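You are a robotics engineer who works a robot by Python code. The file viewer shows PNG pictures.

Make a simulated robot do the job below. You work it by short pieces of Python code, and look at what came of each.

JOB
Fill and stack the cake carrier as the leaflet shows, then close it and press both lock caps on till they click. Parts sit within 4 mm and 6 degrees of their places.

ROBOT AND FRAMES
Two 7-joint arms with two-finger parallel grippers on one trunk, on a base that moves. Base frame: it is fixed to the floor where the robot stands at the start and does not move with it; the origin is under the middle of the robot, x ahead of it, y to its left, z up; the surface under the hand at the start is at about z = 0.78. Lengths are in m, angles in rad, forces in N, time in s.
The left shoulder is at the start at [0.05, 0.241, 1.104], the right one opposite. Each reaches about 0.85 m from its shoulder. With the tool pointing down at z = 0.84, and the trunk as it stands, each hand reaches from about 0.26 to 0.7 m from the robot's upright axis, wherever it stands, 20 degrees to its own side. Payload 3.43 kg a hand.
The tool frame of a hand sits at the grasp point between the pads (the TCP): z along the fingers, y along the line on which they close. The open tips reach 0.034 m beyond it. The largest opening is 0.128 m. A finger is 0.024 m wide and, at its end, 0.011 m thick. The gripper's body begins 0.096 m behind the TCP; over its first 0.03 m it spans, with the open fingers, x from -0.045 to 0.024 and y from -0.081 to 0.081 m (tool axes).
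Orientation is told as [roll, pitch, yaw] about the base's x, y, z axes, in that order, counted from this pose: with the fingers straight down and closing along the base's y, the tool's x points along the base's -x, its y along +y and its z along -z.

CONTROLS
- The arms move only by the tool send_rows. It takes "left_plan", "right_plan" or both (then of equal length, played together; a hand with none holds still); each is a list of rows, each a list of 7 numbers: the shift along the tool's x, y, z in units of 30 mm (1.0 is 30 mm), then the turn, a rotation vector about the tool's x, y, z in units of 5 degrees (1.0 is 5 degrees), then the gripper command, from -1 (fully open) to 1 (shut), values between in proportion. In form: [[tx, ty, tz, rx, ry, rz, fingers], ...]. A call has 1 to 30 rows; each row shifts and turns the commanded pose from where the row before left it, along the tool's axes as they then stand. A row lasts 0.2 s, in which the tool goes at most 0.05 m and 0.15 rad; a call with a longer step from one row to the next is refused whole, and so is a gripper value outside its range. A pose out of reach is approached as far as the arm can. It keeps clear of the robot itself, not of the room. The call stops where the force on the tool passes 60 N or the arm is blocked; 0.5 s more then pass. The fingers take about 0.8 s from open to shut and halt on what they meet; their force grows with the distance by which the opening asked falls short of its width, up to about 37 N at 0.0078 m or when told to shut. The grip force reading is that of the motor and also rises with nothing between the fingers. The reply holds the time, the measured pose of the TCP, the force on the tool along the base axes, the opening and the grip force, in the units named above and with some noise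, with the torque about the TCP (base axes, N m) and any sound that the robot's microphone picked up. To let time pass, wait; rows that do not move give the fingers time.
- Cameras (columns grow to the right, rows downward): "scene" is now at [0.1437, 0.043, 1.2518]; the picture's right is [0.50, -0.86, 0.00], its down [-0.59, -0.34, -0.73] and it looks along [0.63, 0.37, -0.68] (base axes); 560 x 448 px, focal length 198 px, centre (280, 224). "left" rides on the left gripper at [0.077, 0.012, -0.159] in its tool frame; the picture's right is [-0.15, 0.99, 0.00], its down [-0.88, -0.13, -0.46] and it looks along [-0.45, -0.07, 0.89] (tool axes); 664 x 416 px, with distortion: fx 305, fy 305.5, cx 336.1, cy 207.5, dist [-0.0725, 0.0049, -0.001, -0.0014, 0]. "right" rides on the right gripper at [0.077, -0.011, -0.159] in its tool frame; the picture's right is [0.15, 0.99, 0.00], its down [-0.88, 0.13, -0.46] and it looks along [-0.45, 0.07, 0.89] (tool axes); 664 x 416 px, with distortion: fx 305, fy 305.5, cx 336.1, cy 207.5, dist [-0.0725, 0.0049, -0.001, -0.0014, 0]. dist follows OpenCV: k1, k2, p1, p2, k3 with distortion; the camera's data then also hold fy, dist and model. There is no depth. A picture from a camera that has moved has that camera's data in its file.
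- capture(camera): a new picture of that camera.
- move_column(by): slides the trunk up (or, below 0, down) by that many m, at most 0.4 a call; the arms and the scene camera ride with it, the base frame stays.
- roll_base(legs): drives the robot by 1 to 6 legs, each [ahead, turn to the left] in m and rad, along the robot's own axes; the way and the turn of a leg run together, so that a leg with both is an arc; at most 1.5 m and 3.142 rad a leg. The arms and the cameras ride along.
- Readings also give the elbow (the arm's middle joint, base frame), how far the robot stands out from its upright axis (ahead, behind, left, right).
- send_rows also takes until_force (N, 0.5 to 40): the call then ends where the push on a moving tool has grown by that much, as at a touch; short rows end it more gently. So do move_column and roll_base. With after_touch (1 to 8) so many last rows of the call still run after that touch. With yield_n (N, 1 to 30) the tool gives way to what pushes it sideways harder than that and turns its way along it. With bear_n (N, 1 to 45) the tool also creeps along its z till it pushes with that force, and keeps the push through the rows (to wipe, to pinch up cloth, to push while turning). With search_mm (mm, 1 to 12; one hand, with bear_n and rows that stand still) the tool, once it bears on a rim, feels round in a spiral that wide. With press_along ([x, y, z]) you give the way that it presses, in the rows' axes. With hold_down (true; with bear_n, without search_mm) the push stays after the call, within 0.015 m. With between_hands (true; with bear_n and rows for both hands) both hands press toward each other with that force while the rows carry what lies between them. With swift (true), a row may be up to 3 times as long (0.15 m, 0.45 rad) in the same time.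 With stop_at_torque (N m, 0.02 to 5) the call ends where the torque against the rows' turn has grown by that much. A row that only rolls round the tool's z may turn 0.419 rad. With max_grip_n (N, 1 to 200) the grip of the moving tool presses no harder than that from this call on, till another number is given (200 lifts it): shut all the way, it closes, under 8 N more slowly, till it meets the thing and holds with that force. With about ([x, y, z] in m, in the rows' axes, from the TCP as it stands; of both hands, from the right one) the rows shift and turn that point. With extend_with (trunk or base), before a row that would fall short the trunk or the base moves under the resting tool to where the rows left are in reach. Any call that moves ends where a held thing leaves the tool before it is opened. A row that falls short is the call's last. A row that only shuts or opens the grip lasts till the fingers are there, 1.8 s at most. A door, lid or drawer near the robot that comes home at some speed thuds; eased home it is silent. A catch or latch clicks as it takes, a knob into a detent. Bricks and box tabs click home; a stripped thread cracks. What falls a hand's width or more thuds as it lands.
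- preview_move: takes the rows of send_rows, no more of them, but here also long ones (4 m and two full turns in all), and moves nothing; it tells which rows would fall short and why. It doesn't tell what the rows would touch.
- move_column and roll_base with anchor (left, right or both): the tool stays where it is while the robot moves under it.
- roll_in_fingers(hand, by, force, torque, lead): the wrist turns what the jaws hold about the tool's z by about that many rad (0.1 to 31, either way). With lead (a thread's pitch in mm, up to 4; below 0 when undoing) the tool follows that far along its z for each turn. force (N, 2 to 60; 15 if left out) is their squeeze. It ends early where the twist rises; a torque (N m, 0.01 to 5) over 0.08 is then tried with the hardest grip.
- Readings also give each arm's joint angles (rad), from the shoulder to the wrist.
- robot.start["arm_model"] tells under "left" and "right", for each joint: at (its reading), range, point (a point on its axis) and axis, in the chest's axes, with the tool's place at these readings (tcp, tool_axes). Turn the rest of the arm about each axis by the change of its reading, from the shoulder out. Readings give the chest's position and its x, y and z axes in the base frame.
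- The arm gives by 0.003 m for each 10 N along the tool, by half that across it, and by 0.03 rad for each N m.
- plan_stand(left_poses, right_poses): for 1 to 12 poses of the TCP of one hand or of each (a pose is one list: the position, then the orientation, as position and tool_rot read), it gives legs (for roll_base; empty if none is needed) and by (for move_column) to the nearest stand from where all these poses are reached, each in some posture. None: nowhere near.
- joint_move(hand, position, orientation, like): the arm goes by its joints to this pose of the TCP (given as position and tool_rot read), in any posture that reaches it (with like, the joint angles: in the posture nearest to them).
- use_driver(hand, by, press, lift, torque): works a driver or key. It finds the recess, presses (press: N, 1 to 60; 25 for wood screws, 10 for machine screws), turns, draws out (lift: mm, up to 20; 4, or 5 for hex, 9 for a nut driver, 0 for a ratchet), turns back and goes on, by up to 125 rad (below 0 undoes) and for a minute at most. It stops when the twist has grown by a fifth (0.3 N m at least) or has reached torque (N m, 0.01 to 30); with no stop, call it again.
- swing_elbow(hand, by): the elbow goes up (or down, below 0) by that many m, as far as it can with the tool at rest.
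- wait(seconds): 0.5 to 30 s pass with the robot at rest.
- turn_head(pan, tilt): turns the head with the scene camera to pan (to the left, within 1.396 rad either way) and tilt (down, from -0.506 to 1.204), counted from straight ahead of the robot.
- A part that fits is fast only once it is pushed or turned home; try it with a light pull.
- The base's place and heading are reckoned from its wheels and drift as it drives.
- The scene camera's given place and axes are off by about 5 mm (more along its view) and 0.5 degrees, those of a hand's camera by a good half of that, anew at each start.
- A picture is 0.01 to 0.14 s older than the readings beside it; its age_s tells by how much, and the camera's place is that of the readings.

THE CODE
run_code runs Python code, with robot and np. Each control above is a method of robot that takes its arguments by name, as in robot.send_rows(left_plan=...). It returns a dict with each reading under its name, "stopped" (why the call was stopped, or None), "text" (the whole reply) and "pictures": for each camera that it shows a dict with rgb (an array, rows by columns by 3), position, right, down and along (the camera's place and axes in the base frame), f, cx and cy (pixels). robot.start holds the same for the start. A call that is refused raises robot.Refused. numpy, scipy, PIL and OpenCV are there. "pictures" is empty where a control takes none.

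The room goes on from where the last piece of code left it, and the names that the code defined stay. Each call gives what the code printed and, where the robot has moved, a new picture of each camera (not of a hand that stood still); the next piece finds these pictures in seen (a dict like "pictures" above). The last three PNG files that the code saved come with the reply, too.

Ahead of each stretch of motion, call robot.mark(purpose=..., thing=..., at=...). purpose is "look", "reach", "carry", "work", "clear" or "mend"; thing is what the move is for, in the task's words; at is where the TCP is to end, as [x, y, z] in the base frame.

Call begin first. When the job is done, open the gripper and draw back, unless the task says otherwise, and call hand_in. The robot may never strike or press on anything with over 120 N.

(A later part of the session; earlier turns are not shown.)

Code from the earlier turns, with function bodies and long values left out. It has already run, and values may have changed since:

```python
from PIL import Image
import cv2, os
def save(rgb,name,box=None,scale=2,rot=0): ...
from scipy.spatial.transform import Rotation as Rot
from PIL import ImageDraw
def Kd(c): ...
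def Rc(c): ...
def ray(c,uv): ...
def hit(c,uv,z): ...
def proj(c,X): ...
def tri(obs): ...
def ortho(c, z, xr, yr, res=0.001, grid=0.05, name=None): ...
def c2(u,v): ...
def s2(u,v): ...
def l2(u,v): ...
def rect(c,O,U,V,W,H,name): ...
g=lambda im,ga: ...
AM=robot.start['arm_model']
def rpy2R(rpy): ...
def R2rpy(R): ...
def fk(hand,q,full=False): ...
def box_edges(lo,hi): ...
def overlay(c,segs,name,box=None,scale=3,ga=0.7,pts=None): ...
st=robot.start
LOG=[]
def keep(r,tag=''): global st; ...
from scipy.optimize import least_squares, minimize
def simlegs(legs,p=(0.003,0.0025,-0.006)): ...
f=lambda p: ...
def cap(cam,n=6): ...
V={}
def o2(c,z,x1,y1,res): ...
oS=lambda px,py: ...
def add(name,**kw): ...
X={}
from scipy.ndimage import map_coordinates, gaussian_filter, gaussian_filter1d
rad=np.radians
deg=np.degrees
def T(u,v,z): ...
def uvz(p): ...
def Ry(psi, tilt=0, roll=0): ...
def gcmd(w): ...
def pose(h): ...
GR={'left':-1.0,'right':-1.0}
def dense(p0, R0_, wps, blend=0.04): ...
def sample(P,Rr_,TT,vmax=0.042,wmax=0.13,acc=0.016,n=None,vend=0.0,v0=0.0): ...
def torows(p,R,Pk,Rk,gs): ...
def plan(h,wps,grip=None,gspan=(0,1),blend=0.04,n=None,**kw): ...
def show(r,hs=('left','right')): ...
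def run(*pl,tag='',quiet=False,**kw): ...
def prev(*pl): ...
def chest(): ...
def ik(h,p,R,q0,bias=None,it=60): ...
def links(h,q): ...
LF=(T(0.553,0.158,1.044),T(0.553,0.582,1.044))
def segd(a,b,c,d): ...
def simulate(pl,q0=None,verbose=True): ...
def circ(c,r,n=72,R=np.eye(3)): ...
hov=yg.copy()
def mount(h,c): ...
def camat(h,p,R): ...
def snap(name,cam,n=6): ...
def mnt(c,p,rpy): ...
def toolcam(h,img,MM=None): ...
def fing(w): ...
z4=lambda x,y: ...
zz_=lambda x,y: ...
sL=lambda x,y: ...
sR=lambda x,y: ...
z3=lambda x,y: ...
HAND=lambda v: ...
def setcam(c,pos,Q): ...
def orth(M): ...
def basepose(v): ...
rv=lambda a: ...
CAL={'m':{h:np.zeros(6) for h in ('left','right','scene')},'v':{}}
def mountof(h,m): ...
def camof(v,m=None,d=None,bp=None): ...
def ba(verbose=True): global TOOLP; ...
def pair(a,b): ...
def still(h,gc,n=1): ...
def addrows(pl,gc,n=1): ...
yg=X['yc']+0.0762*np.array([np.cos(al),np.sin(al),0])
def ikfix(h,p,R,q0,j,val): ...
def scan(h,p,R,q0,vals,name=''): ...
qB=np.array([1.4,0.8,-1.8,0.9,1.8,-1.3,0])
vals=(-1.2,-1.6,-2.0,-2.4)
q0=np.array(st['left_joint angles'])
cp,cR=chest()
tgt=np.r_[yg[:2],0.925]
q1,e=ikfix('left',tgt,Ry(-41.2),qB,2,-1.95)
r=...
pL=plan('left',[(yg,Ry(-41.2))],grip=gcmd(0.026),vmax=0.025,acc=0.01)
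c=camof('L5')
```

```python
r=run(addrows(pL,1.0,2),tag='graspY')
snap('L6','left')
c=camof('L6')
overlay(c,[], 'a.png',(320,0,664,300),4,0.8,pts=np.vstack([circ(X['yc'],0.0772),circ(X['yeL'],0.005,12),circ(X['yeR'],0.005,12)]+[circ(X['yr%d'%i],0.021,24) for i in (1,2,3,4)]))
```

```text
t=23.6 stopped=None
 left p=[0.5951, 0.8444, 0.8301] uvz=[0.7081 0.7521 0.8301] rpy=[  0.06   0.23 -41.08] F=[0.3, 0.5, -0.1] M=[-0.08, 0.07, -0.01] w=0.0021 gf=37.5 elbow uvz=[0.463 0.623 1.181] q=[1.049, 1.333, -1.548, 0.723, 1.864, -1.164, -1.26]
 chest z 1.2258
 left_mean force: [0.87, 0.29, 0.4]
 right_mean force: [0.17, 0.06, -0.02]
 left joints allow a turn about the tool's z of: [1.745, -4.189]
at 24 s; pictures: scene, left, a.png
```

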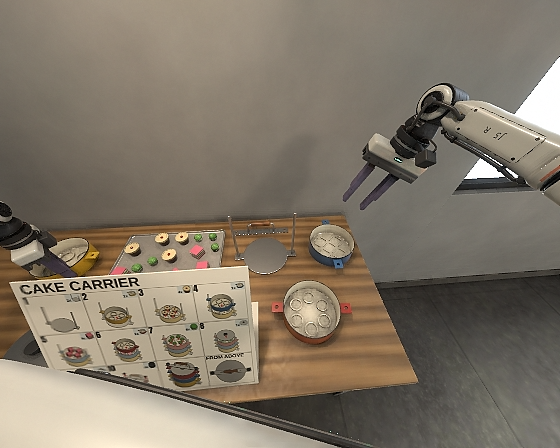

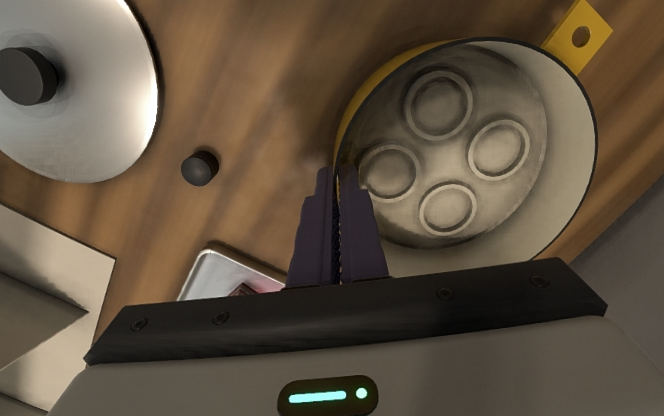

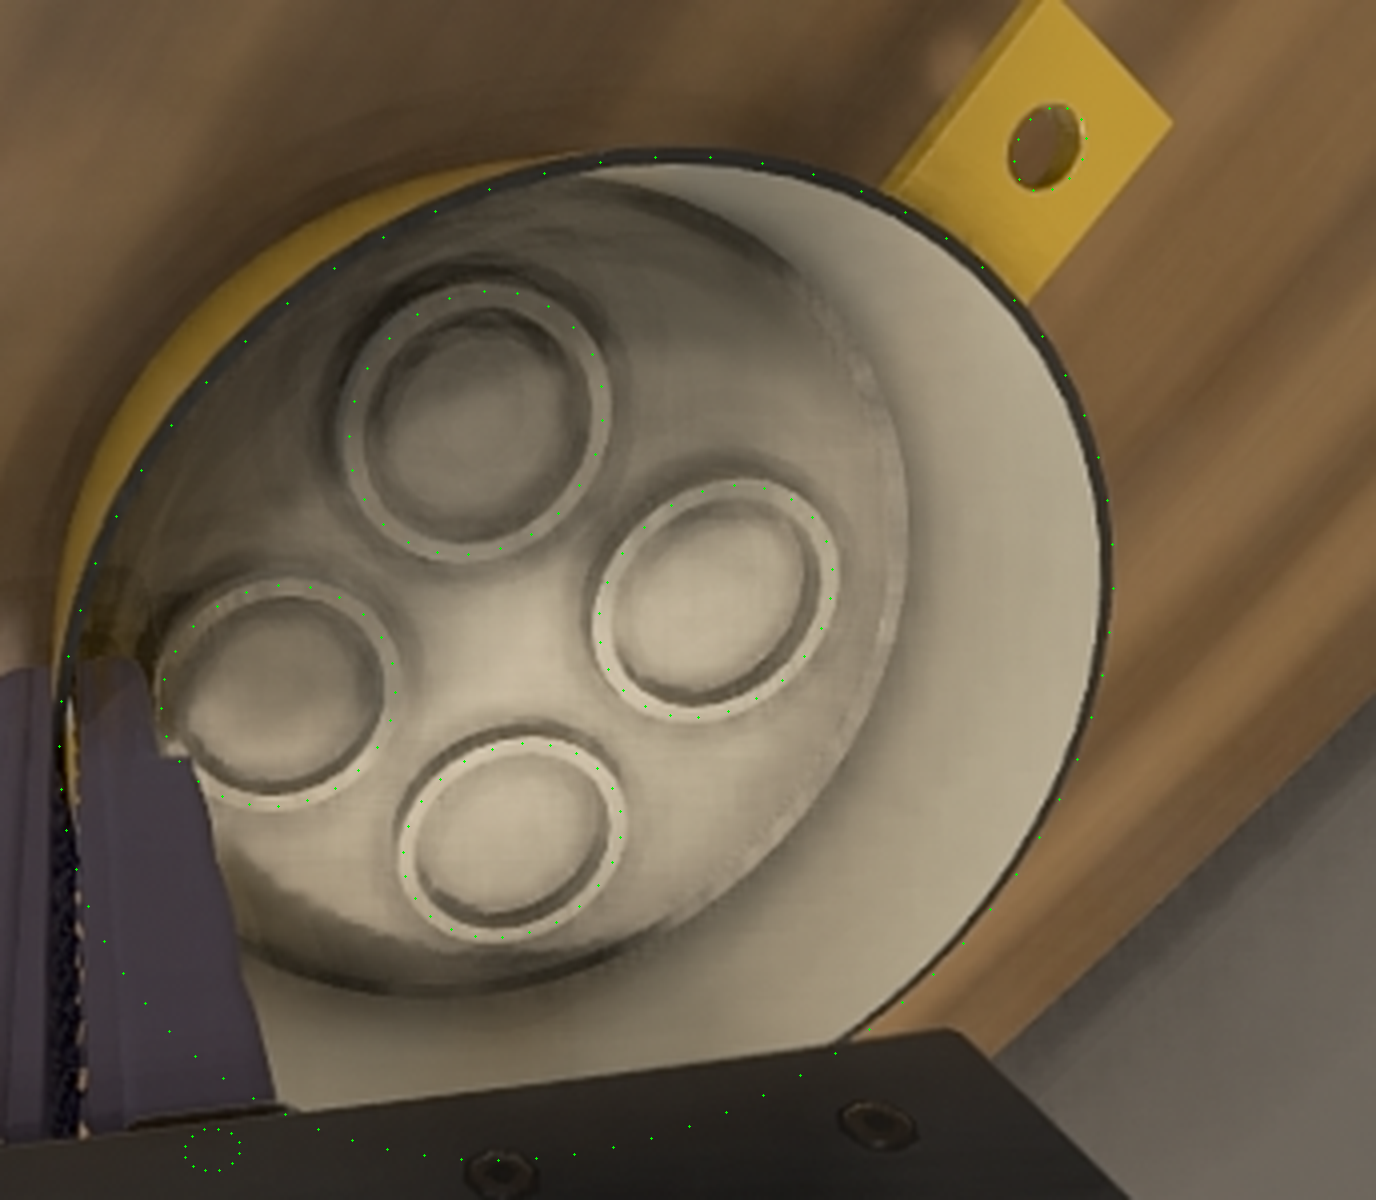

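```python
def gray(c): 
    return np.log(np.asarray(c['rgb'],float).mean(2)+8)
def ridge_pts(c,G,cen,Rm,r,kind,hw,span=0.003,n=72,amask=None):
    # returns measured pixels for a circle (centre cen, plane axes Rm); kind: 'dark','bright','in_bright','in_dark'
    a=np.linspace(0,2*np.pi,n,endpoint=False); dirs=np.c_[np.cos(a),np.sin(a),0*a]@Rm.T
    off=np.linspace(-span-hw*2,span+hw*2,121); step=off[1]-off[0]; k=max(1,int(round(hw/step)))
    out=[]
    for ai,d in zip(a,dirs):
        tg=np.cross(Rm[:,2],d); prof=0; ok=True
        for s in (-1,0,1):
            uv=proj(c,cen+np.outer(r+off,d)+s*tg*min(0.001,r*0.1))
            if (uv<1).any() or (uv[:,0]>G.shape[1]-2).any() or (uv[:,1]>G.shape[0]-2).any(): ok=False;break
            prof=prof+map_coordinates(G,[uv[:,1],uv[:,0]],order=3,prefilter=False)/3
        if not ok: continue
        i=np.arange(2*k,len(off)-2*k)
        if kind=='dark': sc=np.minimum(prof[i-2*k]-prof[i],prof[i+2*k]-prof[i])+0.3*(prof[i-2*k]+prof[i+2*k]-2*prof[i])
        elif kind=='bright': sc=-(prof[i-2*k]+prof[i+2*k]-2*prof[i])
        elif kind=='in_bright': sc=prof[i-k]-prof[i+k]
        elif kind=='in_dark': sc=prof[i+k]-prof[i-k]
        else: sc=np.abs(prof[i+k]-prof[i-k])
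        j=np.argmax(sc)
        if j==0 or j==len(sc)-1 or sc[j]<0.06: continue
        uv=proj(c,cen+(r+off[i[j]])*d)[0]
        if amask is None or amask(uv): out.append(uv)
    return np.array(out).reshape(-1,2)
def handmask(h,w):
    m=np.zeros((416,664),np.uint8); c=toolcam(h,V['L4'],{h:mountof(h,CAL['m'][h])})
    for sg in (1,-1):
        for (y0,y1,z1) in ((w/2-0.001,w/2+0.013,0.036),(w/2-0.001,w/2+0.019,0.006)):
            pts=np.array([[x,sg*y,z] for x in (-0.014,0.014) for y in (y0,y1) for z in (-0.1,z1)])
            cv2.fillConvexPoly(m,cv2.convexHull(proj(c,pts).astype(np.int32)),1)
    e=proj(c,[[0.024,y,-0.096] for y in np.linspace(-0.075,0.075,20)])
    cv2.fillPoly(m,[np.vstack([e,[[664,416],[0,416]]]).astype(np.int32)],1)
    return lambda uv: 0<=uv[1]<415 and 0<=uv[0]<663 and m[int(uv[1]),int(uv[0])]==0
def plane_r(c,uv,cen,Rm):
    r=ray(c,uv); p=np.array(c['position']); nrm=Rm[:,2]
    t=((cen-p)@nrm)/(r@nrm); return np.linalg.norm(p+r*t[:,None]-cen,axis=1)
# tier model: origin at rim centre, x along the ear axis
EZ=X['yeL'][2]-X['yc'][2]; RZ=X['yr1'][2]-X['yc'][2]; HS=0.0951
def tiermodel(kind):
    M=[(np.zeros(3),0.0754,'in_bright',0.0005,0.003,120,'rim')]
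    M+=[(np.array([s*HS,0,EZ]),0.0051,'edge',0.0005,0.0017,24,'hole') for s in (1,-1)]
    if kind=='y': M+=[(np.array([a*0.0278,b*0.0278,RZ]),0.021,'bright',0.0012,0.003,36,'ring') for a in (1,-1) for b in (1,-1)]
    if kind=='r': M+=[(np.array([0.0445*np.cos(a),0.0445*np.sin(a),RZ]),0.0165,'bright',0.001,0.003,30,'ring') for a in rad(np.arange(30,360,60))]
    return M
def fitmodel(views,M,p,R,free=(0,1,2,3,4,5),freer=(),iters=3,name=None,sc=1.0,prior=None):
    # views: list of (cam, mask)
    Gs=[gray(c) for c,_ in views]; dr={k:0. for k in freer}
    for it in range(iters):
        D=[(c,m,ridge_pts(c,G,p+R@m[0],R,m[1]+dr.get(m[6],0),m[2],m[3],m[4]*(sc if it==0 else 0.7),m[5],mk)) for (c,mk),G in zip(views,Gs) for m in M]
        D=[d for d in D if len(d[2])>3]
        def unp(x):
            z=np.zeros(6); z[list(free)]=x[:len(free)]; return p+z[:3],rv(z[3:])@R,dict(zip(freer,x[len(free):])),z
        def res(x):
            pp,RR,d,z=unp(x)
            o=[(plane_r(c,uv,pp+RR@m[0],RR)-m[1]-d.get(m[6],0))/0.00015 for c,m,uv in D]
            if prior is not None: o.append(z/np.array(prior))
            return np.concatenate(o)
        s=least_squares(res,np.r_[np.zeros(len(free)),[dr[k] for k in freer]],loss='cauchy',x_scale=0.001)
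        rr=res(s.x); p,R,dr,_=unp(s.x)
    print('fit n',len(rr),'med %.2f mm'%(np.median(np.abs(rr))*0.15),{k:round(v*1000,2) for k,v in dr.items()})
    if name:
        c=views[0][0]; pts=np.vstack([circ(p+R@m[0],m[1]+dr.get(m[6],0),m[5],R) for m in M]); uv=proj(c,pts)
        lo=np.maximum(uv.min(0)-15,0).astype(int); hi=np.minimum(uv.max(0)+15,[c['rgb'].shape[1],c['rgb'].shape[0]]).astype(int)
        overlay(c,[],name,(*lo,*hi),min(8,1100/max(hi-lo)),0.8,pts=pts)
    return p,R
Rz=lambda a:rv([0,0,rad(a)])
def desc(p,R): return '%s az %.2f tilt(x,y) %s'%(np.round(p,4),deg(np.arctan2(R[1,0],R[0,0])),deg(R[:2,2]).round(2))
for v in ('L4','L5'):
    p,R=fitmodel([(camof(v),handmask('left',V[v]['w']))],tiermodel('y'),X['yc'],Rz(98.83),free=(0,1,5),freer=('rim','hole','ring')); print(v,desc(p,R))
p,R=fitmodel([(camof('L6'),handmask('left',0.002))],tiermodel('y'),X['yc'],Rz(98.83),freer=('rim','hole','ring'),name='a.png'); print(desc(p,R))
c=camof('L6'); HOLD=(c['tR'].T@(p-c['tp']),c['tR'].T@R); print(HOLD[0])
def toolfor(p,R,H=None):
    H=H or HOLD; Rt=R@H[1].T; return p-Rt@H[0],Rt
FC=(X['rodL']+X['rodR'])/2; FA=98.78
pt,Rt=toolfor(np.r_[FC[:2],1.004],Rz(FA)); print(pt,deg(R2rpy(Rt)))
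p0,Rn=pose('left')
pL=plan('left',[(np.r_[p0[:2],0.93],Rn),(T(0.70,0.55,1.075),Rt),(np.r_[pt[:2],1.075],Rt),(pt,Rt)],blend=[0.07,0.12,0.035],vmax=0.04,acc=0.012)
print(np.array([uvz(p) for p in pL['P']]).round(3))
q=simulate(pL); prev(pL)
simulate(dict(h='left',P=[pt-[0,0,d] for d in np.linspace(0,0.17,10)],R=[Rt]*10),q)
```

```text
fit n 285 med 0.16 mm {'rim': np.float64(0.6), 'hole': np.float64(-0.09), 'ring': np.float64(-0.51)}
L4 [0.6465 0.9001 0.8297] az 98.95 tilt(x,y) [0. 0.]
fit n 282 med 0.17 mm {'rim': np.float64(0.49), 'hole': np.float64(-0.13), 'ring': np.float64(-0.5)}
L5 [0.6468 0.9002 0.8297] az 98.85 tilt(x,y) [0. 0.]
fit n 230 med 0.11 mm {'rim': np.float64(0.47), 'hole': np.float64(-0.05), 'ring': np.float64(-0.49)}
[0.646  0.9005 0.8287] az 98.77 tilt(x,y) [-0.42  0.47]
[-0.00080826  0.07584445  0.00113483]
[0.68195465 0.18202269 1.00499455] [  0.11602697   0.95288536 -41.11987689]
[[0.708 0.752 0.836]
 [0.708 0.752 0.854]
 [0.708 0.75  0.884]
 [0.708 0.739 0.92 ]
 [0.707 0.716 0.953]
 [0.705 0.686 0.977]
 [0.704 0.654 1.   ]
 [0.703 0.621 1.022]
 [0.702 0.587 1.041]
 [0.701 0.55  1.056]
 [0.701 0.512 1.066]
 [0.7   0.474 1.073]
 [0.7   0.434 1.075]
 [0.7   0.395 1.075]
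 [0.7   0.356 1.075]
 [0.7   0.316 1.075]
 [0.7   0.277 1.075]
 [0.701 0.238 1.075]
 [0.701 0.198 1.075]
 [0.701 0.159 1.075]
 [0.701 0.12  1.075]
 [0.701 0.087 1.058]
 [0.701 0.084 1.029]
 [0.701 0.084 1.011]
 [0.701 0.084 1.005]]
left sim q [ 1.49  0.36 -1.41  1.44  1.49 -1.71  0.48] elbow [0.615 0.366 1.206] min axis-leaflet 0.133 err 0.0000
25 rows: every row is in reach
left sim q [ 1.23  0.31 -1.55  1.3   1.29 -1.42  0.42] elbow [0.6   0.358 1.127] min axis-leaflet 0.093 err 0.0000
at 24 s; pictures: scene, a.png
```

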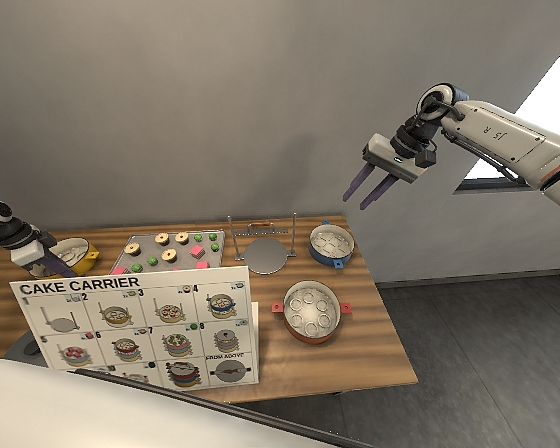

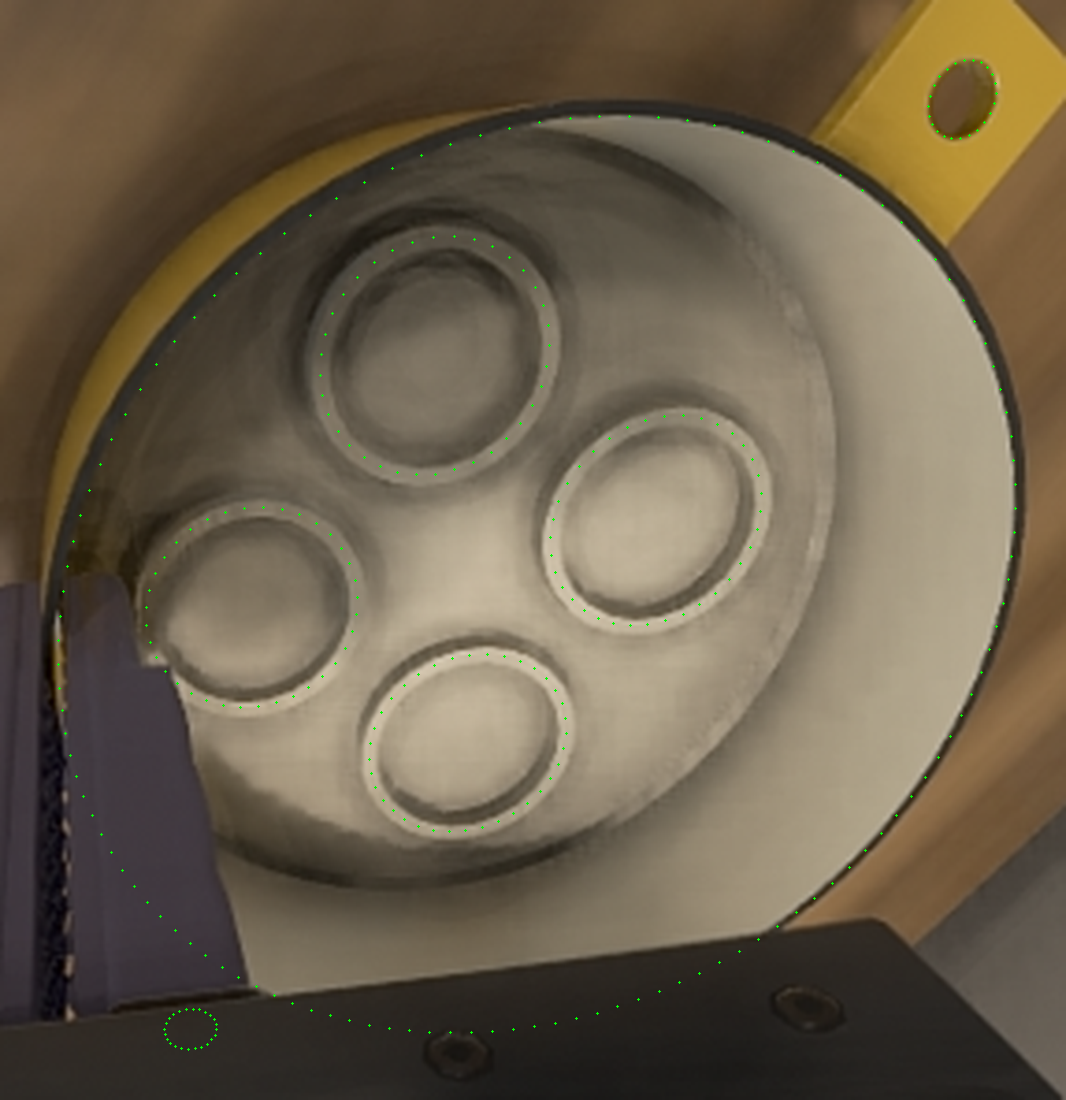

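```python
def tiermodel(kind):
    M=[(np.zeros(3),0.0759,'in_bright',0.0005,0.003,120,'rim')]
    M+=[(np.array([s*HS,0,EZ]),0.005,'edge',0.0005,0.0017,24,'hole') for s in (1,-1)]
    if kind=='y': M+=[(np.array([a*0.0278,b*0.0278,RZ]),0.0205,'bright',0.0012,0.003,36,'ring') for a in (1,-1) for b in (1,-1)]
    if kind=='r': M+=[(np.array([0.0445*np.cos(a),0.0445*np.sin(a),RZ]),0.0165,'bright',0.001,0.003,30,'ring') for a in rad(np.arange(30,360,60))]
    return M
p,R=fitmodel([(camof('L6'),handmask('left',0.002))],tiermodel('y'),X['yc'],Rz(98.83),free=(0,1,2,5)); print(desc(p,R))
c=camof('L6'); HOLD=(c['tR'].T@(p-c['tp']),c['tR'].T@R); print(HOLD[0])
snap('R4b','right'); snap('S4b','scene')
pt,Rt=toolfor(np.r_[FC[:2],1.004],Rz(FA)); print(pt,deg(R2rpy(Rt)))
pL=plan('left',[(np.r_[p0[:2],0.93],Rn),(T(0.70,0.55,1.075),Rt),(np.r_[pt[:2],1.075],Rt),(pt,Rt)],blend=[0.07,0.12,0.035],vmax=0.04,acc=0.012)
robot.mark(purpose='carry',thing='yellow tier',at=[float(pt[0]),float(pt[1]),0.836])
r=run(addrows(pL,1.0,2),tag='carryY')
```

```text
fit n 230 med 0.17 mm {}
[0.6462 0.9    0.8288] az 99.12 tilt(x,y) [0. 0.]
[-0.00125117  0.07560397  0.00098553]
[0.68142343 0.18281987 1.00494214] [ 3.83211151e-02  3.29157980e-01 -4.14764613e+01]
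t=29.1 stopped=None
 left p=[0.6777, 0.1802, 1.0051] uvz=[0.6963 0.0829 1.0051] rpy=[ -0.11   0.29 -42.  ] F=[0.0, 0.7, -1.7] M=[-0.09, 0.12, -0.02] w=0.0021 gf=37.2 elbow uvz=[0.616 0.37  1.216] q=[1.555, 0.372, -1.484, 1.459, 1.552, -1.653, 0.483]
 chest z 1.2214
 left_mean force: [0.46, -0.01, -2.02]
 right_mean force: [0.03, -0.11, -0.45]
 left joints allow a turn about the tool's z of: [3.491, -2.443]
at 29 s; pictures: scene, left
```

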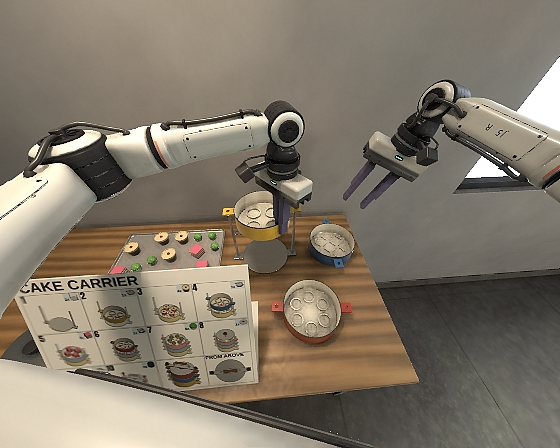

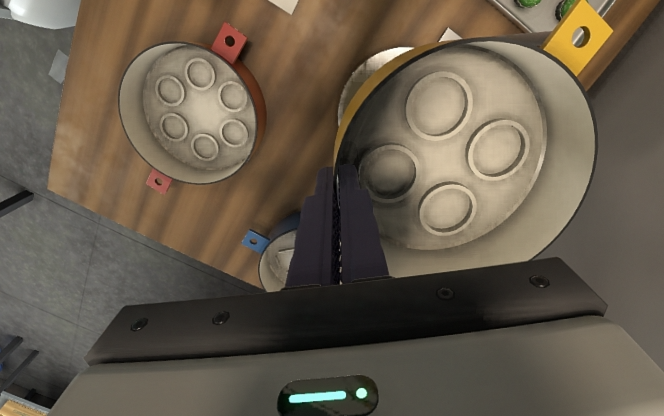

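```python
def rd(r,h): return np.array(r[h+'_position']),rpy2R(r[h+'_tool_rot'])
def chain(cmd,meas,tgt):
    dp=meas[1].T@(tgt[0]-meas[0]); dR=meas[1].T@tgt[1]; return cmd[0]+cmd[1]@dp,cmd[1]@dR
LG={t:r for t,r in LOG}
cm=(np.r_[yg[:2],0.925],Ry(-41.2))
cm=chain(cm,rd(LG['jm'],'left'),(yg,Ry(-41.2))); print(cm[0],deg(R2rpy(cm[1])),LG['graspY']['left_position'],deg(LG['graspY']['left_tool_rot']))
cm=chain(cm,rd(LG['graspY'],'left'),(pt,Rt)); print(cm[0],deg(R2rpy(cm[1])),st['left_position'],deg(st['left_tool_rot']))
snap('L7','left');snap('R7','right');snap('S7','scene')
c=camof('L7'); print('cam-based tcp',c['tp'],deg(R2rpy(c['tR'])))
p,R=fitmodel([(c,handmask('left',0.002))],tiermodel('y'),c['tp']+c['tR']@HOLD[0],c['tR']@HOLD[1]); print(desc(p,R))
print('expected',desc(c['tp']+c['tR']@HOLD[0],c['tR']@HOLD[1]))
def rodsegs():
    return [(X[k],np.r_[X[k][:2],0.783],(255,0,0)) for k in ('rodL','rodR')]
hp=np.vstack([circ(p+R@[s*HS,0,EZ],0.005,16,R) for s in (1,-1)]+[X['rodL'][None],X['rodR'][None]])
overlay(c,rodsegs(),'a.png',(500,0,640,110),9,0.8,pts=hp)
overlay(camof('R7'),rodsegs(),'b.png',(420,10,664,170),6,0.8,pts=hp)
overlay(c,[],'c.png',(100,0,300,270),4,0.8,pts=np.vstack([circ(X[k],0.005,16) for k in ('reL','reR','blN')]))
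```

```text
[0.59528872 0.84376603 0.83100501] [  0.11411652   0.22942002 -41.31846844] [0.5951, 0.8444, 0.8301] [  0.05729578   0.22918312 -41.08107391]
[0.67875386 0.18170304 1.0054067 ] [  0.09513936   0.32978693 -41.71375652] [0.6777, 0.1802, 1.0051] [ -0.11459156   0.2864789  -41.99780638]
cam-based tcp [0.67847295 0.18034991 1.00572091] [ -0.1448538    0.29126339 -41.98583191]
fit n 229 med 0.09 mm {}
[0.7298 0.2362 1.0042] az 97.74 tilt(x,y) [-0.51  0.66]
expected [0.73   0.2357 1.0045] az 98.27 tilt(x,y) [0.09 0.16]
at 29 s; pictures: a.png, b.png, c.png
```

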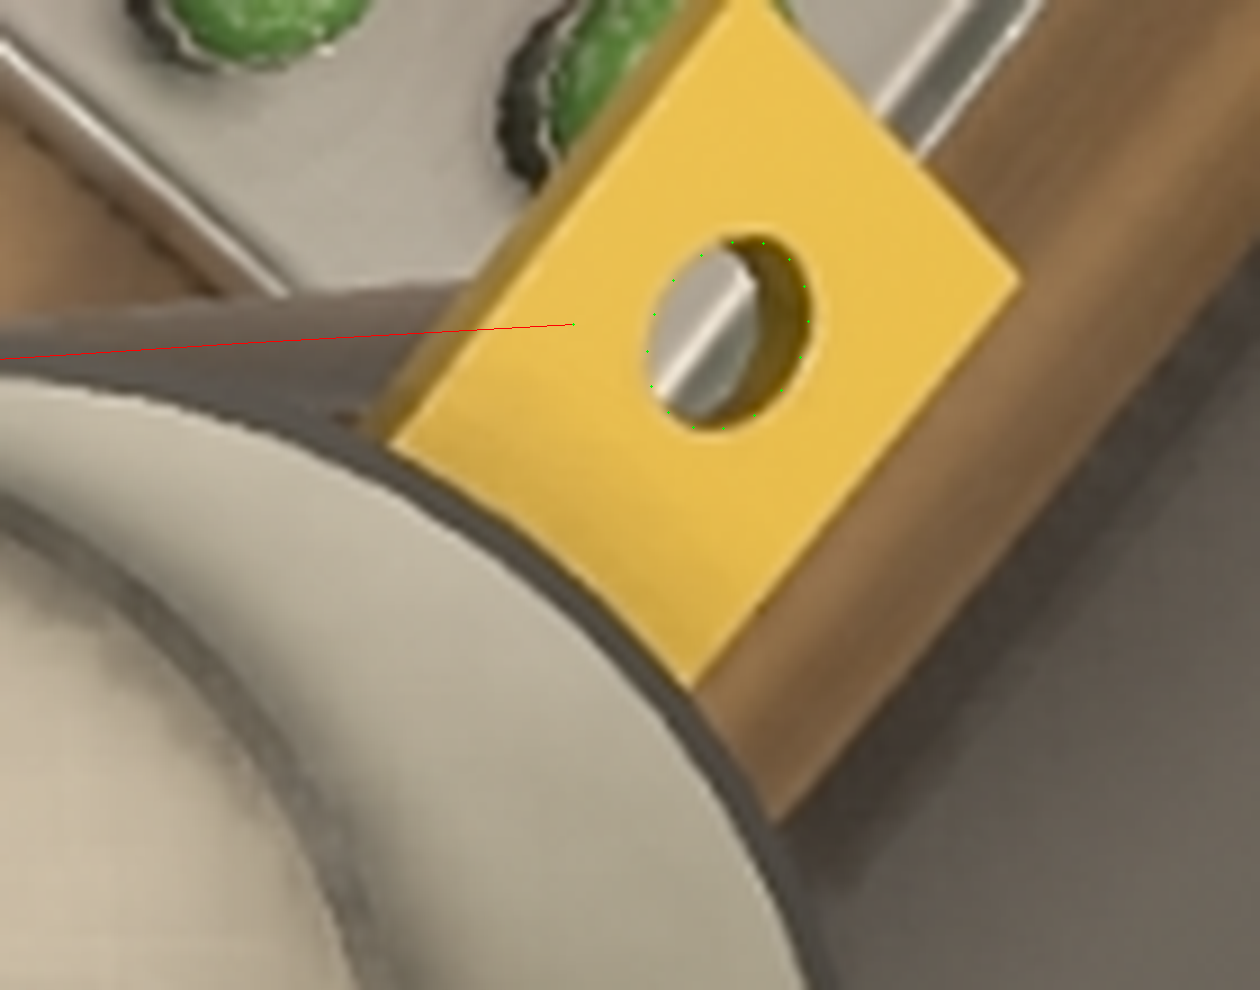

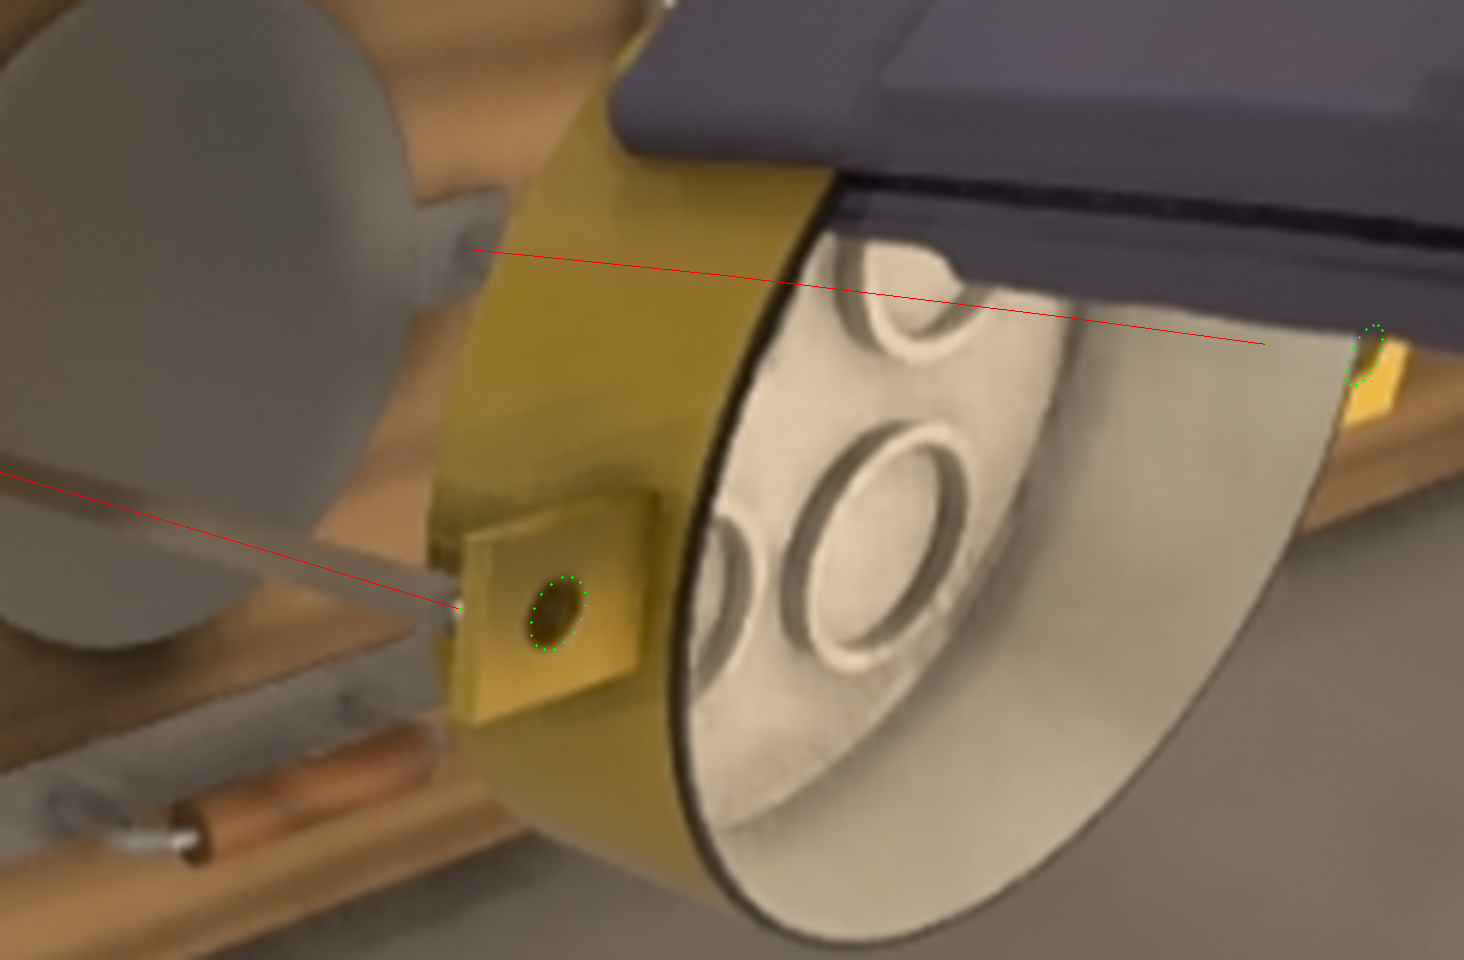

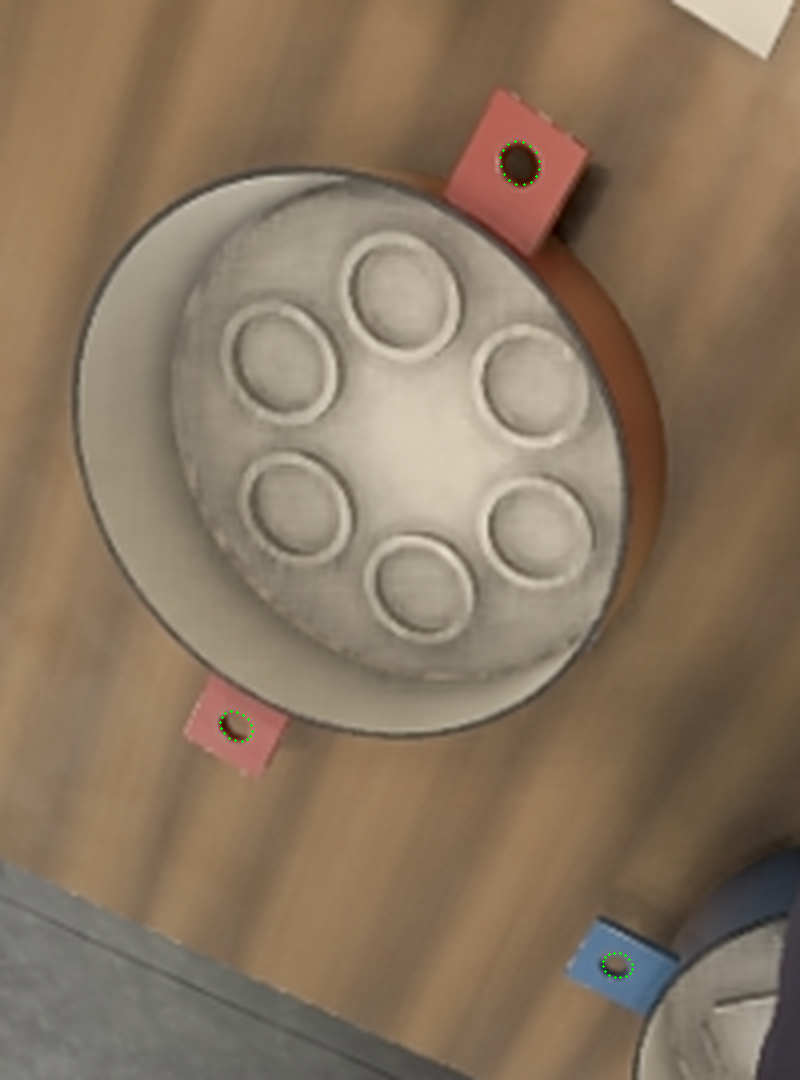

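```python
def strip(c,P,z0=0.90,z1=1.0,hw=0.012,res=0.0002,zres=0.0002,ga=0.7):
    d=np.array(P[:2])-c['position'][:2]; d/=np.linalg.norm(d); l=np.array([d[1],-d[0],0])  # to the right as seen
    s=np.arange(-hw,hw,res)+res/2; z=np.arange(z1,z0,-zres)
    Sg,Z=np.meshgrid(s,z); Xs=np.r_[P[:2],0]+Sg.reshape(-1,1)*l+Z.reshape(-1,1)*np.array([0,0,1])
    uv=proj(c,Xs).astype(np.float32)
    o=cv2.remap(g(c['rgb'],ga),uv[:,0].reshape(Sg.shape),uv[:,1].reshape(Sg.shape),cv2.INTER_CUBIC)
    im=Image.fromarray(o); dd=ImageDraw.Draw(im)
    for x in (-0.004,0.004):
        for y in range(0,im.height,25): dd.line([((x+hw)/res,y),((x+hw)/res,y+5)],fill=(0,255,0))
    for zz in np.arange(np.ceil(z0*100)/100,z1,0.01): dd.text((0,(z1-zz)/zres-5),'-%.2f'%zz,fill=(255,255,0))
    return im,deg(np.arctan2(d[1],d[0]))
def strips(lst,name,**kw):
    ims=[]
    for v,P in lst:
        im,a=strip(camof(v),X[P] if isinstance(P,str) else P,**kw); ImageDraw.Draw(im).text((30,2),'%s %s %.0f'%(v,P if isinstance(P,str) else '',a),fill=(255,0,0)); ims.append(im)
    o=Image.new('RGB',(sum(i.width+4 for i in ims),ims[0].height)); x=0
    for i in ims: o.paste(i,(x,0)); x+=i.width+4
    o.save(name)
strips([('R3','rodL'),('R4','rodL'),('R4b','rodL'),('L7','rodL'),('S3','rodL'),('R3','rodR'),('R4','rodR'),('R4b','rodR'),('R7','rodR'),('S3','rodR')],'a.png',z0=0.88,z1=1.0,res=0.00016,zres=0.00016)
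p2,R2=fitmodel([(camof('L7'),handmask('left',0.002)),(camof('R7'),lambda uv:uv[1]>72 and uv[0]<650)],tiermodel('y'),p,R); print(desc(p2,R2))
print([ (p2+R2@[s*HS,0,EZ]).round(4) for s in (1,-1)],[ (p+R@[s*HS,0,EZ]).round(4) for s in (1,-1)])
```

```text
fit n 358 med 0.22 mm {}
[0.7299 0.2362 1.0037] az 97.71 tilt(x,y) [-0.66  0.57]
[array([0.7172, 0.3303, 0.9952]), array([0.7427, 0.1419, 0.9974])] [array([0.7171, 0.3303, 0.9955]), array([0.7427, 0.1418, 0.9979])]
at 29 s; pictures: a.png
```

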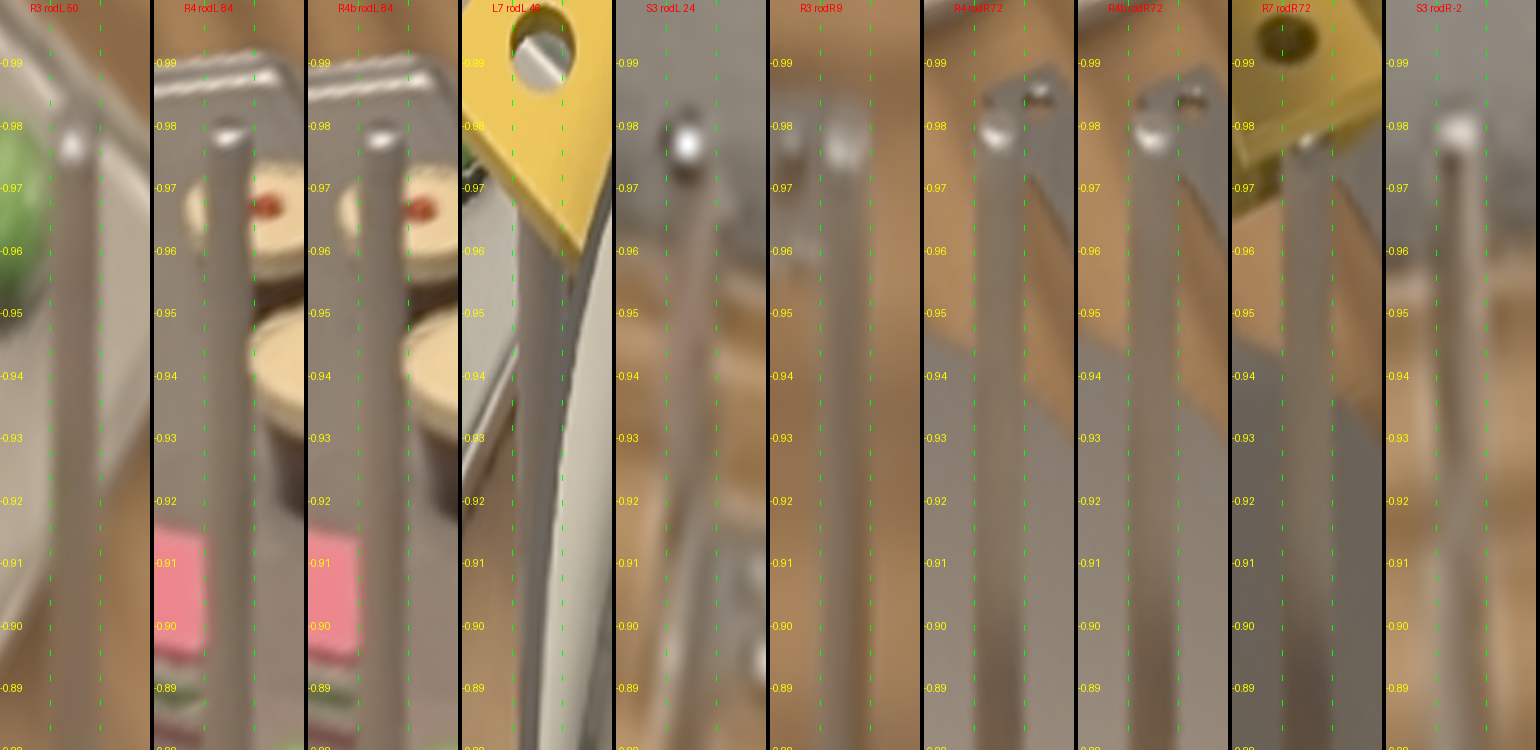

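```python
r=keep(robot.swing_elbow(hand='left',by=0.06),'swing'); show(r,['left'])
snap('L8','left');snap('R8','right')
c=camof('L8'); print('cam-based tcp',c['tp'],deg(R2rpy(c['tR'])))
p,R=fitmodel([(c,handmask('left',0.002))],tiermodel('y'),c['tp']+c['tR']@HOLD[0],c['tR']@HOLD[1]); print(desc(p,R))
print([ (p+R@[s*HS,0,EZ]).round(4) for s in (1,-1)])
p2,R2=fitmodel([(c,handmask('left',0.002)),(camof('R8'),lambda uv:uv[1]>72 and uv[0]<650)],tiermodel('y'),p,R); print(desc(p2,R2))
print([ (p2+R2@[s*HS,0,EZ]).round(4) for s in (1,-1)])
strips([('L7','rodL'),('L8','rodL'),('R7','rodL'),('R8','rodL'),('R7','rodR'),('R8','rodR')],'a.png',z0=0.92,z1=1.01,res=0.00012,zres=0.00012)
```

```text
t=30.1 stopped=None
 left p=[0.6778, 0.1801, 1.0046] uvz=[0.6964 0.0828 1.0046] rpy=[ -0.11   0.17 -42.  ] F=[-0.4, -0.6, -2.8] M=[-0.11, 0.09, -0.03] w=0.0021 gf=37.3 elbow uvz=[0.608 0.367 1.278] q=[1.792, 0.354, -1.824, 1.461, 1.803, -1.426, 0.459]
 chest z 1.2192
cam-based tcp [0.67876933 0.18042102 1.00440861] [ -0.11714323   0.23903059 -41.98061921]
fit n 229 med 0.10 mm {}
[0.7301 0.2362 1.0029] az 97.75 tilt(x,y) [-0.63  0.62]
[array([0.7173, 0.3303, 0.9942]), array([0.743 , 0.1419, 0.9966])]
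fit n 340 med 0.19 mm {}
[0.7299 0.2357 1.0036] az 98.09 tilt(x,y) [-0.41  0.26]
[array([0.7166, 0.3299, 0.9957]), array([0.7434, 0.1416, 0.9967])]
at 30 s; pictures: scene, a.png
```

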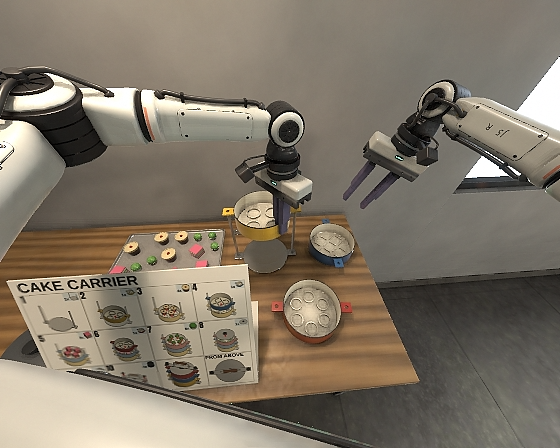

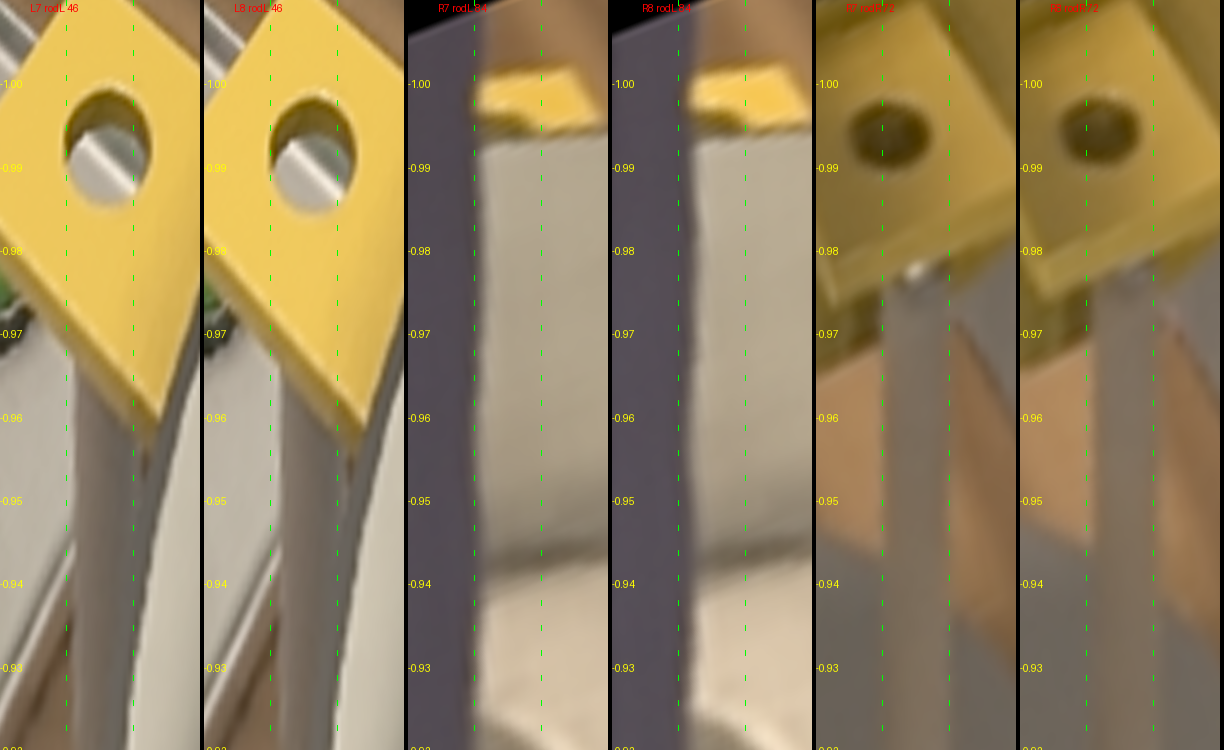

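```python
def about(h,cen,dp,drv):
    p,R=pose(h); Q=rv(np.radians(drv)); return np.array(cen)+Q@(p-np.array(cen))+np.array(dp),Q@R
tg=about('left',p,[0.0026,0.0021,-0.005],[0.3,0.3,0.92]); print(tg[0],deg(R2rpy(tg[1])))
pL=plan('left',[tg],n=2)
r=run(addrows(pL,1.0,1),tag='alignY')
snap('L9','left');snap('R9','right')
c=camof('L9'); print('cam-based tcp',c['tp'],deg(R2rpy(c['tR'])))
p,R=fitmodel([(c,handmask('left',0.002))],tiermodel('y'),c['tp']+c['tR']@HOLD[0],c['tR']@HOLD[1]); print(desc(p,R))
print([ (p+R@[s*HS,0,EZ]).round(4) for s in (1,-1)],X['rodL'],X['rodR'])
strips([('L8','rodL'),('L9','rodL'),('R8','rodL'),('R9','rodL'),('R8','rodR'),('R9','rodR')],'a.png',z0=0.92,z1=1.01,res=0.00012,zres=0.00012)
```

```text
[0.68131668 0.18135877 0.9995754 ] [ -0.0889694    0.59537249 -41.07763062]
t=31.0 stopped=None
 left p=[0.6831, 0.1828, 0.9993] uvz=[0.702  0.0847 0.9993] rpy=[ -0.06   0.74 -41.14] F=[1.1, 0.5, -1.3] M=[-0.1, 0.06, 0.01] w=0.0021 gf=36.4 elbow uvz=[0.61  0.365 1.278] q=[1.78, 0.347, -1.827, 1.438, 1.798, -1.431, 0.459]
 chest z 1.2193
 left joints allow a turn about the tool's z of: [3.491, -2.618]
cam-based tcp [0.68348225 0.18339486 0.99849042] [ 4.02550146e-03  7.93223543e-01 -4.11550109e+01]
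fit n 228 med 0.11 mm {}
[0.734  0.2399 0.9971] az 98.59 tilt(x,y) [-0.25  0.2 ]
[array([0.7198, 0.3339, 0.9893]), array([0.7482, 0.1459, 0.99  ])] [0.71791741 0.3326086  0.97798769] [0.7469439  0.14467113 0.97800035]
at 31 s; pictures: scene, left, a.png
```

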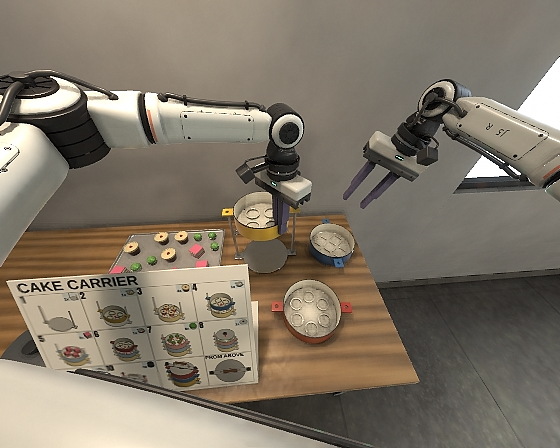

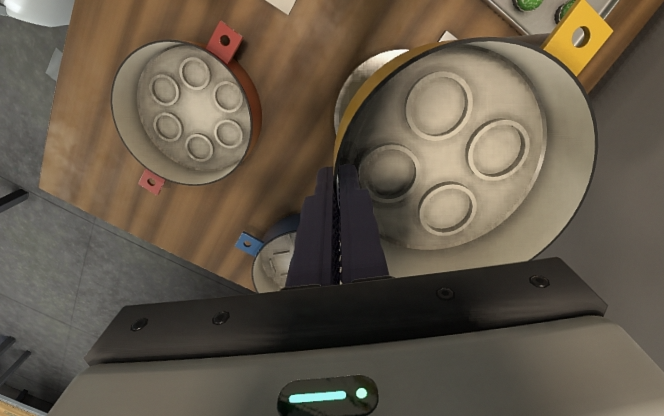

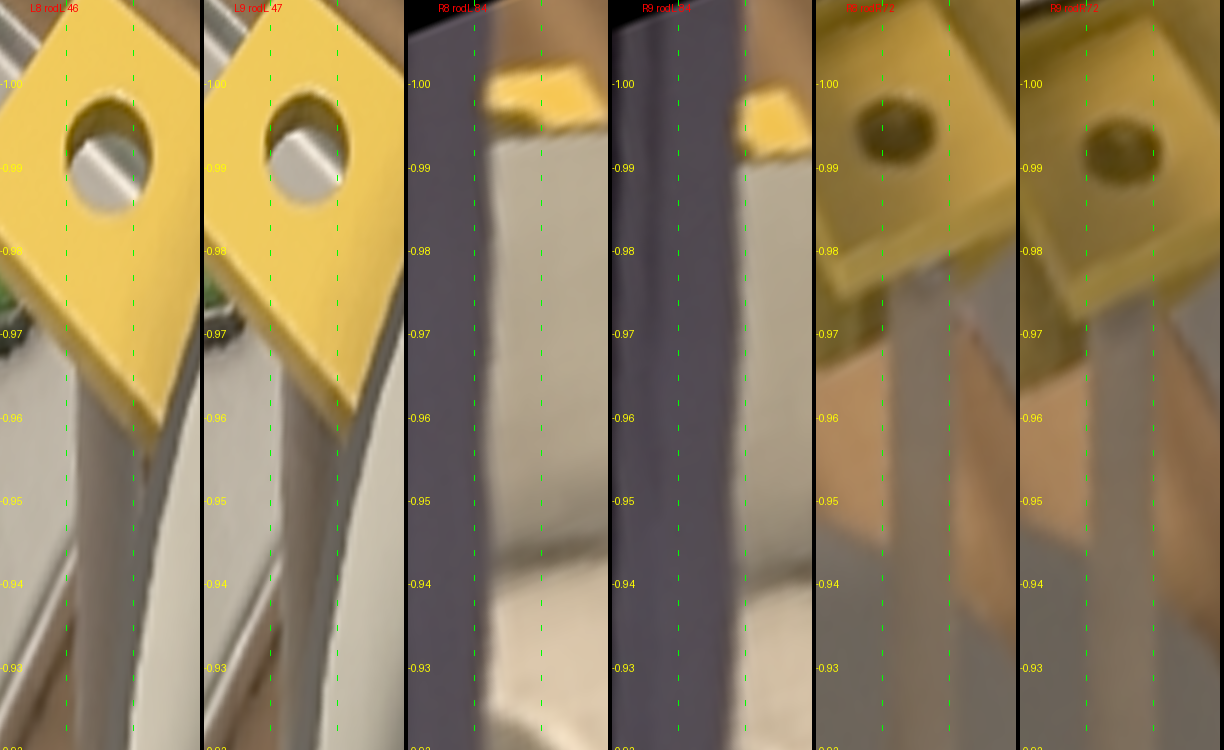

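```python
def line(h,steps,gc=None):
    # steps: list of world displacements, one per row
    p,R=pose(h); gc=GR[h] if gc is None else gc
    Pk=p+np.cumsum(np.array(steps,float),0); return dict(h=h,rows=torows(p,R,Pk,[R]*len(Pk),[gc]*len(Pk)),P=Pk,R=[R]*len(Pk),g=gc)
pL=line('left',[[-0.0007,-0.0016,-0.002]]+[[0,0,-0.003]]*3+[[0,0,-0.005]]*4)
r=run(pL,tag='threadY',until_force=5)
snap('L10','left');snap('R10','right')
c=camof('L10'); print('cam-based tcp',c['tp'],deg(R2rpy(c['tR'])))
p,R=fitmodel([(c,handmask('left',0.002))],tiermodel('y'),c['tp']+c['tR']@HOLD[0],c['tR']@HOLD[1]); print(desc(p,R))
strips([('L9','rodL'),('L10','rodL'),('R9','rodL'),('R10','rodL'),('R9','rodR'),('R10','rodR')],'a.png',z0=0.92,z1=1.01,res=0.00012,zres=0.00012)
```

```text
t=33.0 stopped=None
 left p=[0.6823, 0.1803, 0.9688] uvz=[0.7009 0.0824 0.9688] rpy=[ -0.06   0.86 -41.14] F=[-0.8, -0.6, -1.5] M=[-0.12, 0.11, 0.0] w=0.0021 gf=37.2 elbow uvz=[0.615 0.361 1.26 ] q=[1.723, 0.339, -1.845, 1.433, 1.754, -1.386, 0.466]
 chest z 1.2193
 left joints allow a turn about the tool's z of: [3.491, -2.618]
cam-based tcp [0.68256252 0.18001754 0.96818967] [ -0.10060147   0.90581893 -41.1670796 ]
fit n 223 med 0.10 mm {}
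[0.7331 0.2366 0.9666] az 98.52 tilt(x,y) [-0.09  0.22]
at 33 s; pictures: scene, left, a.png
```

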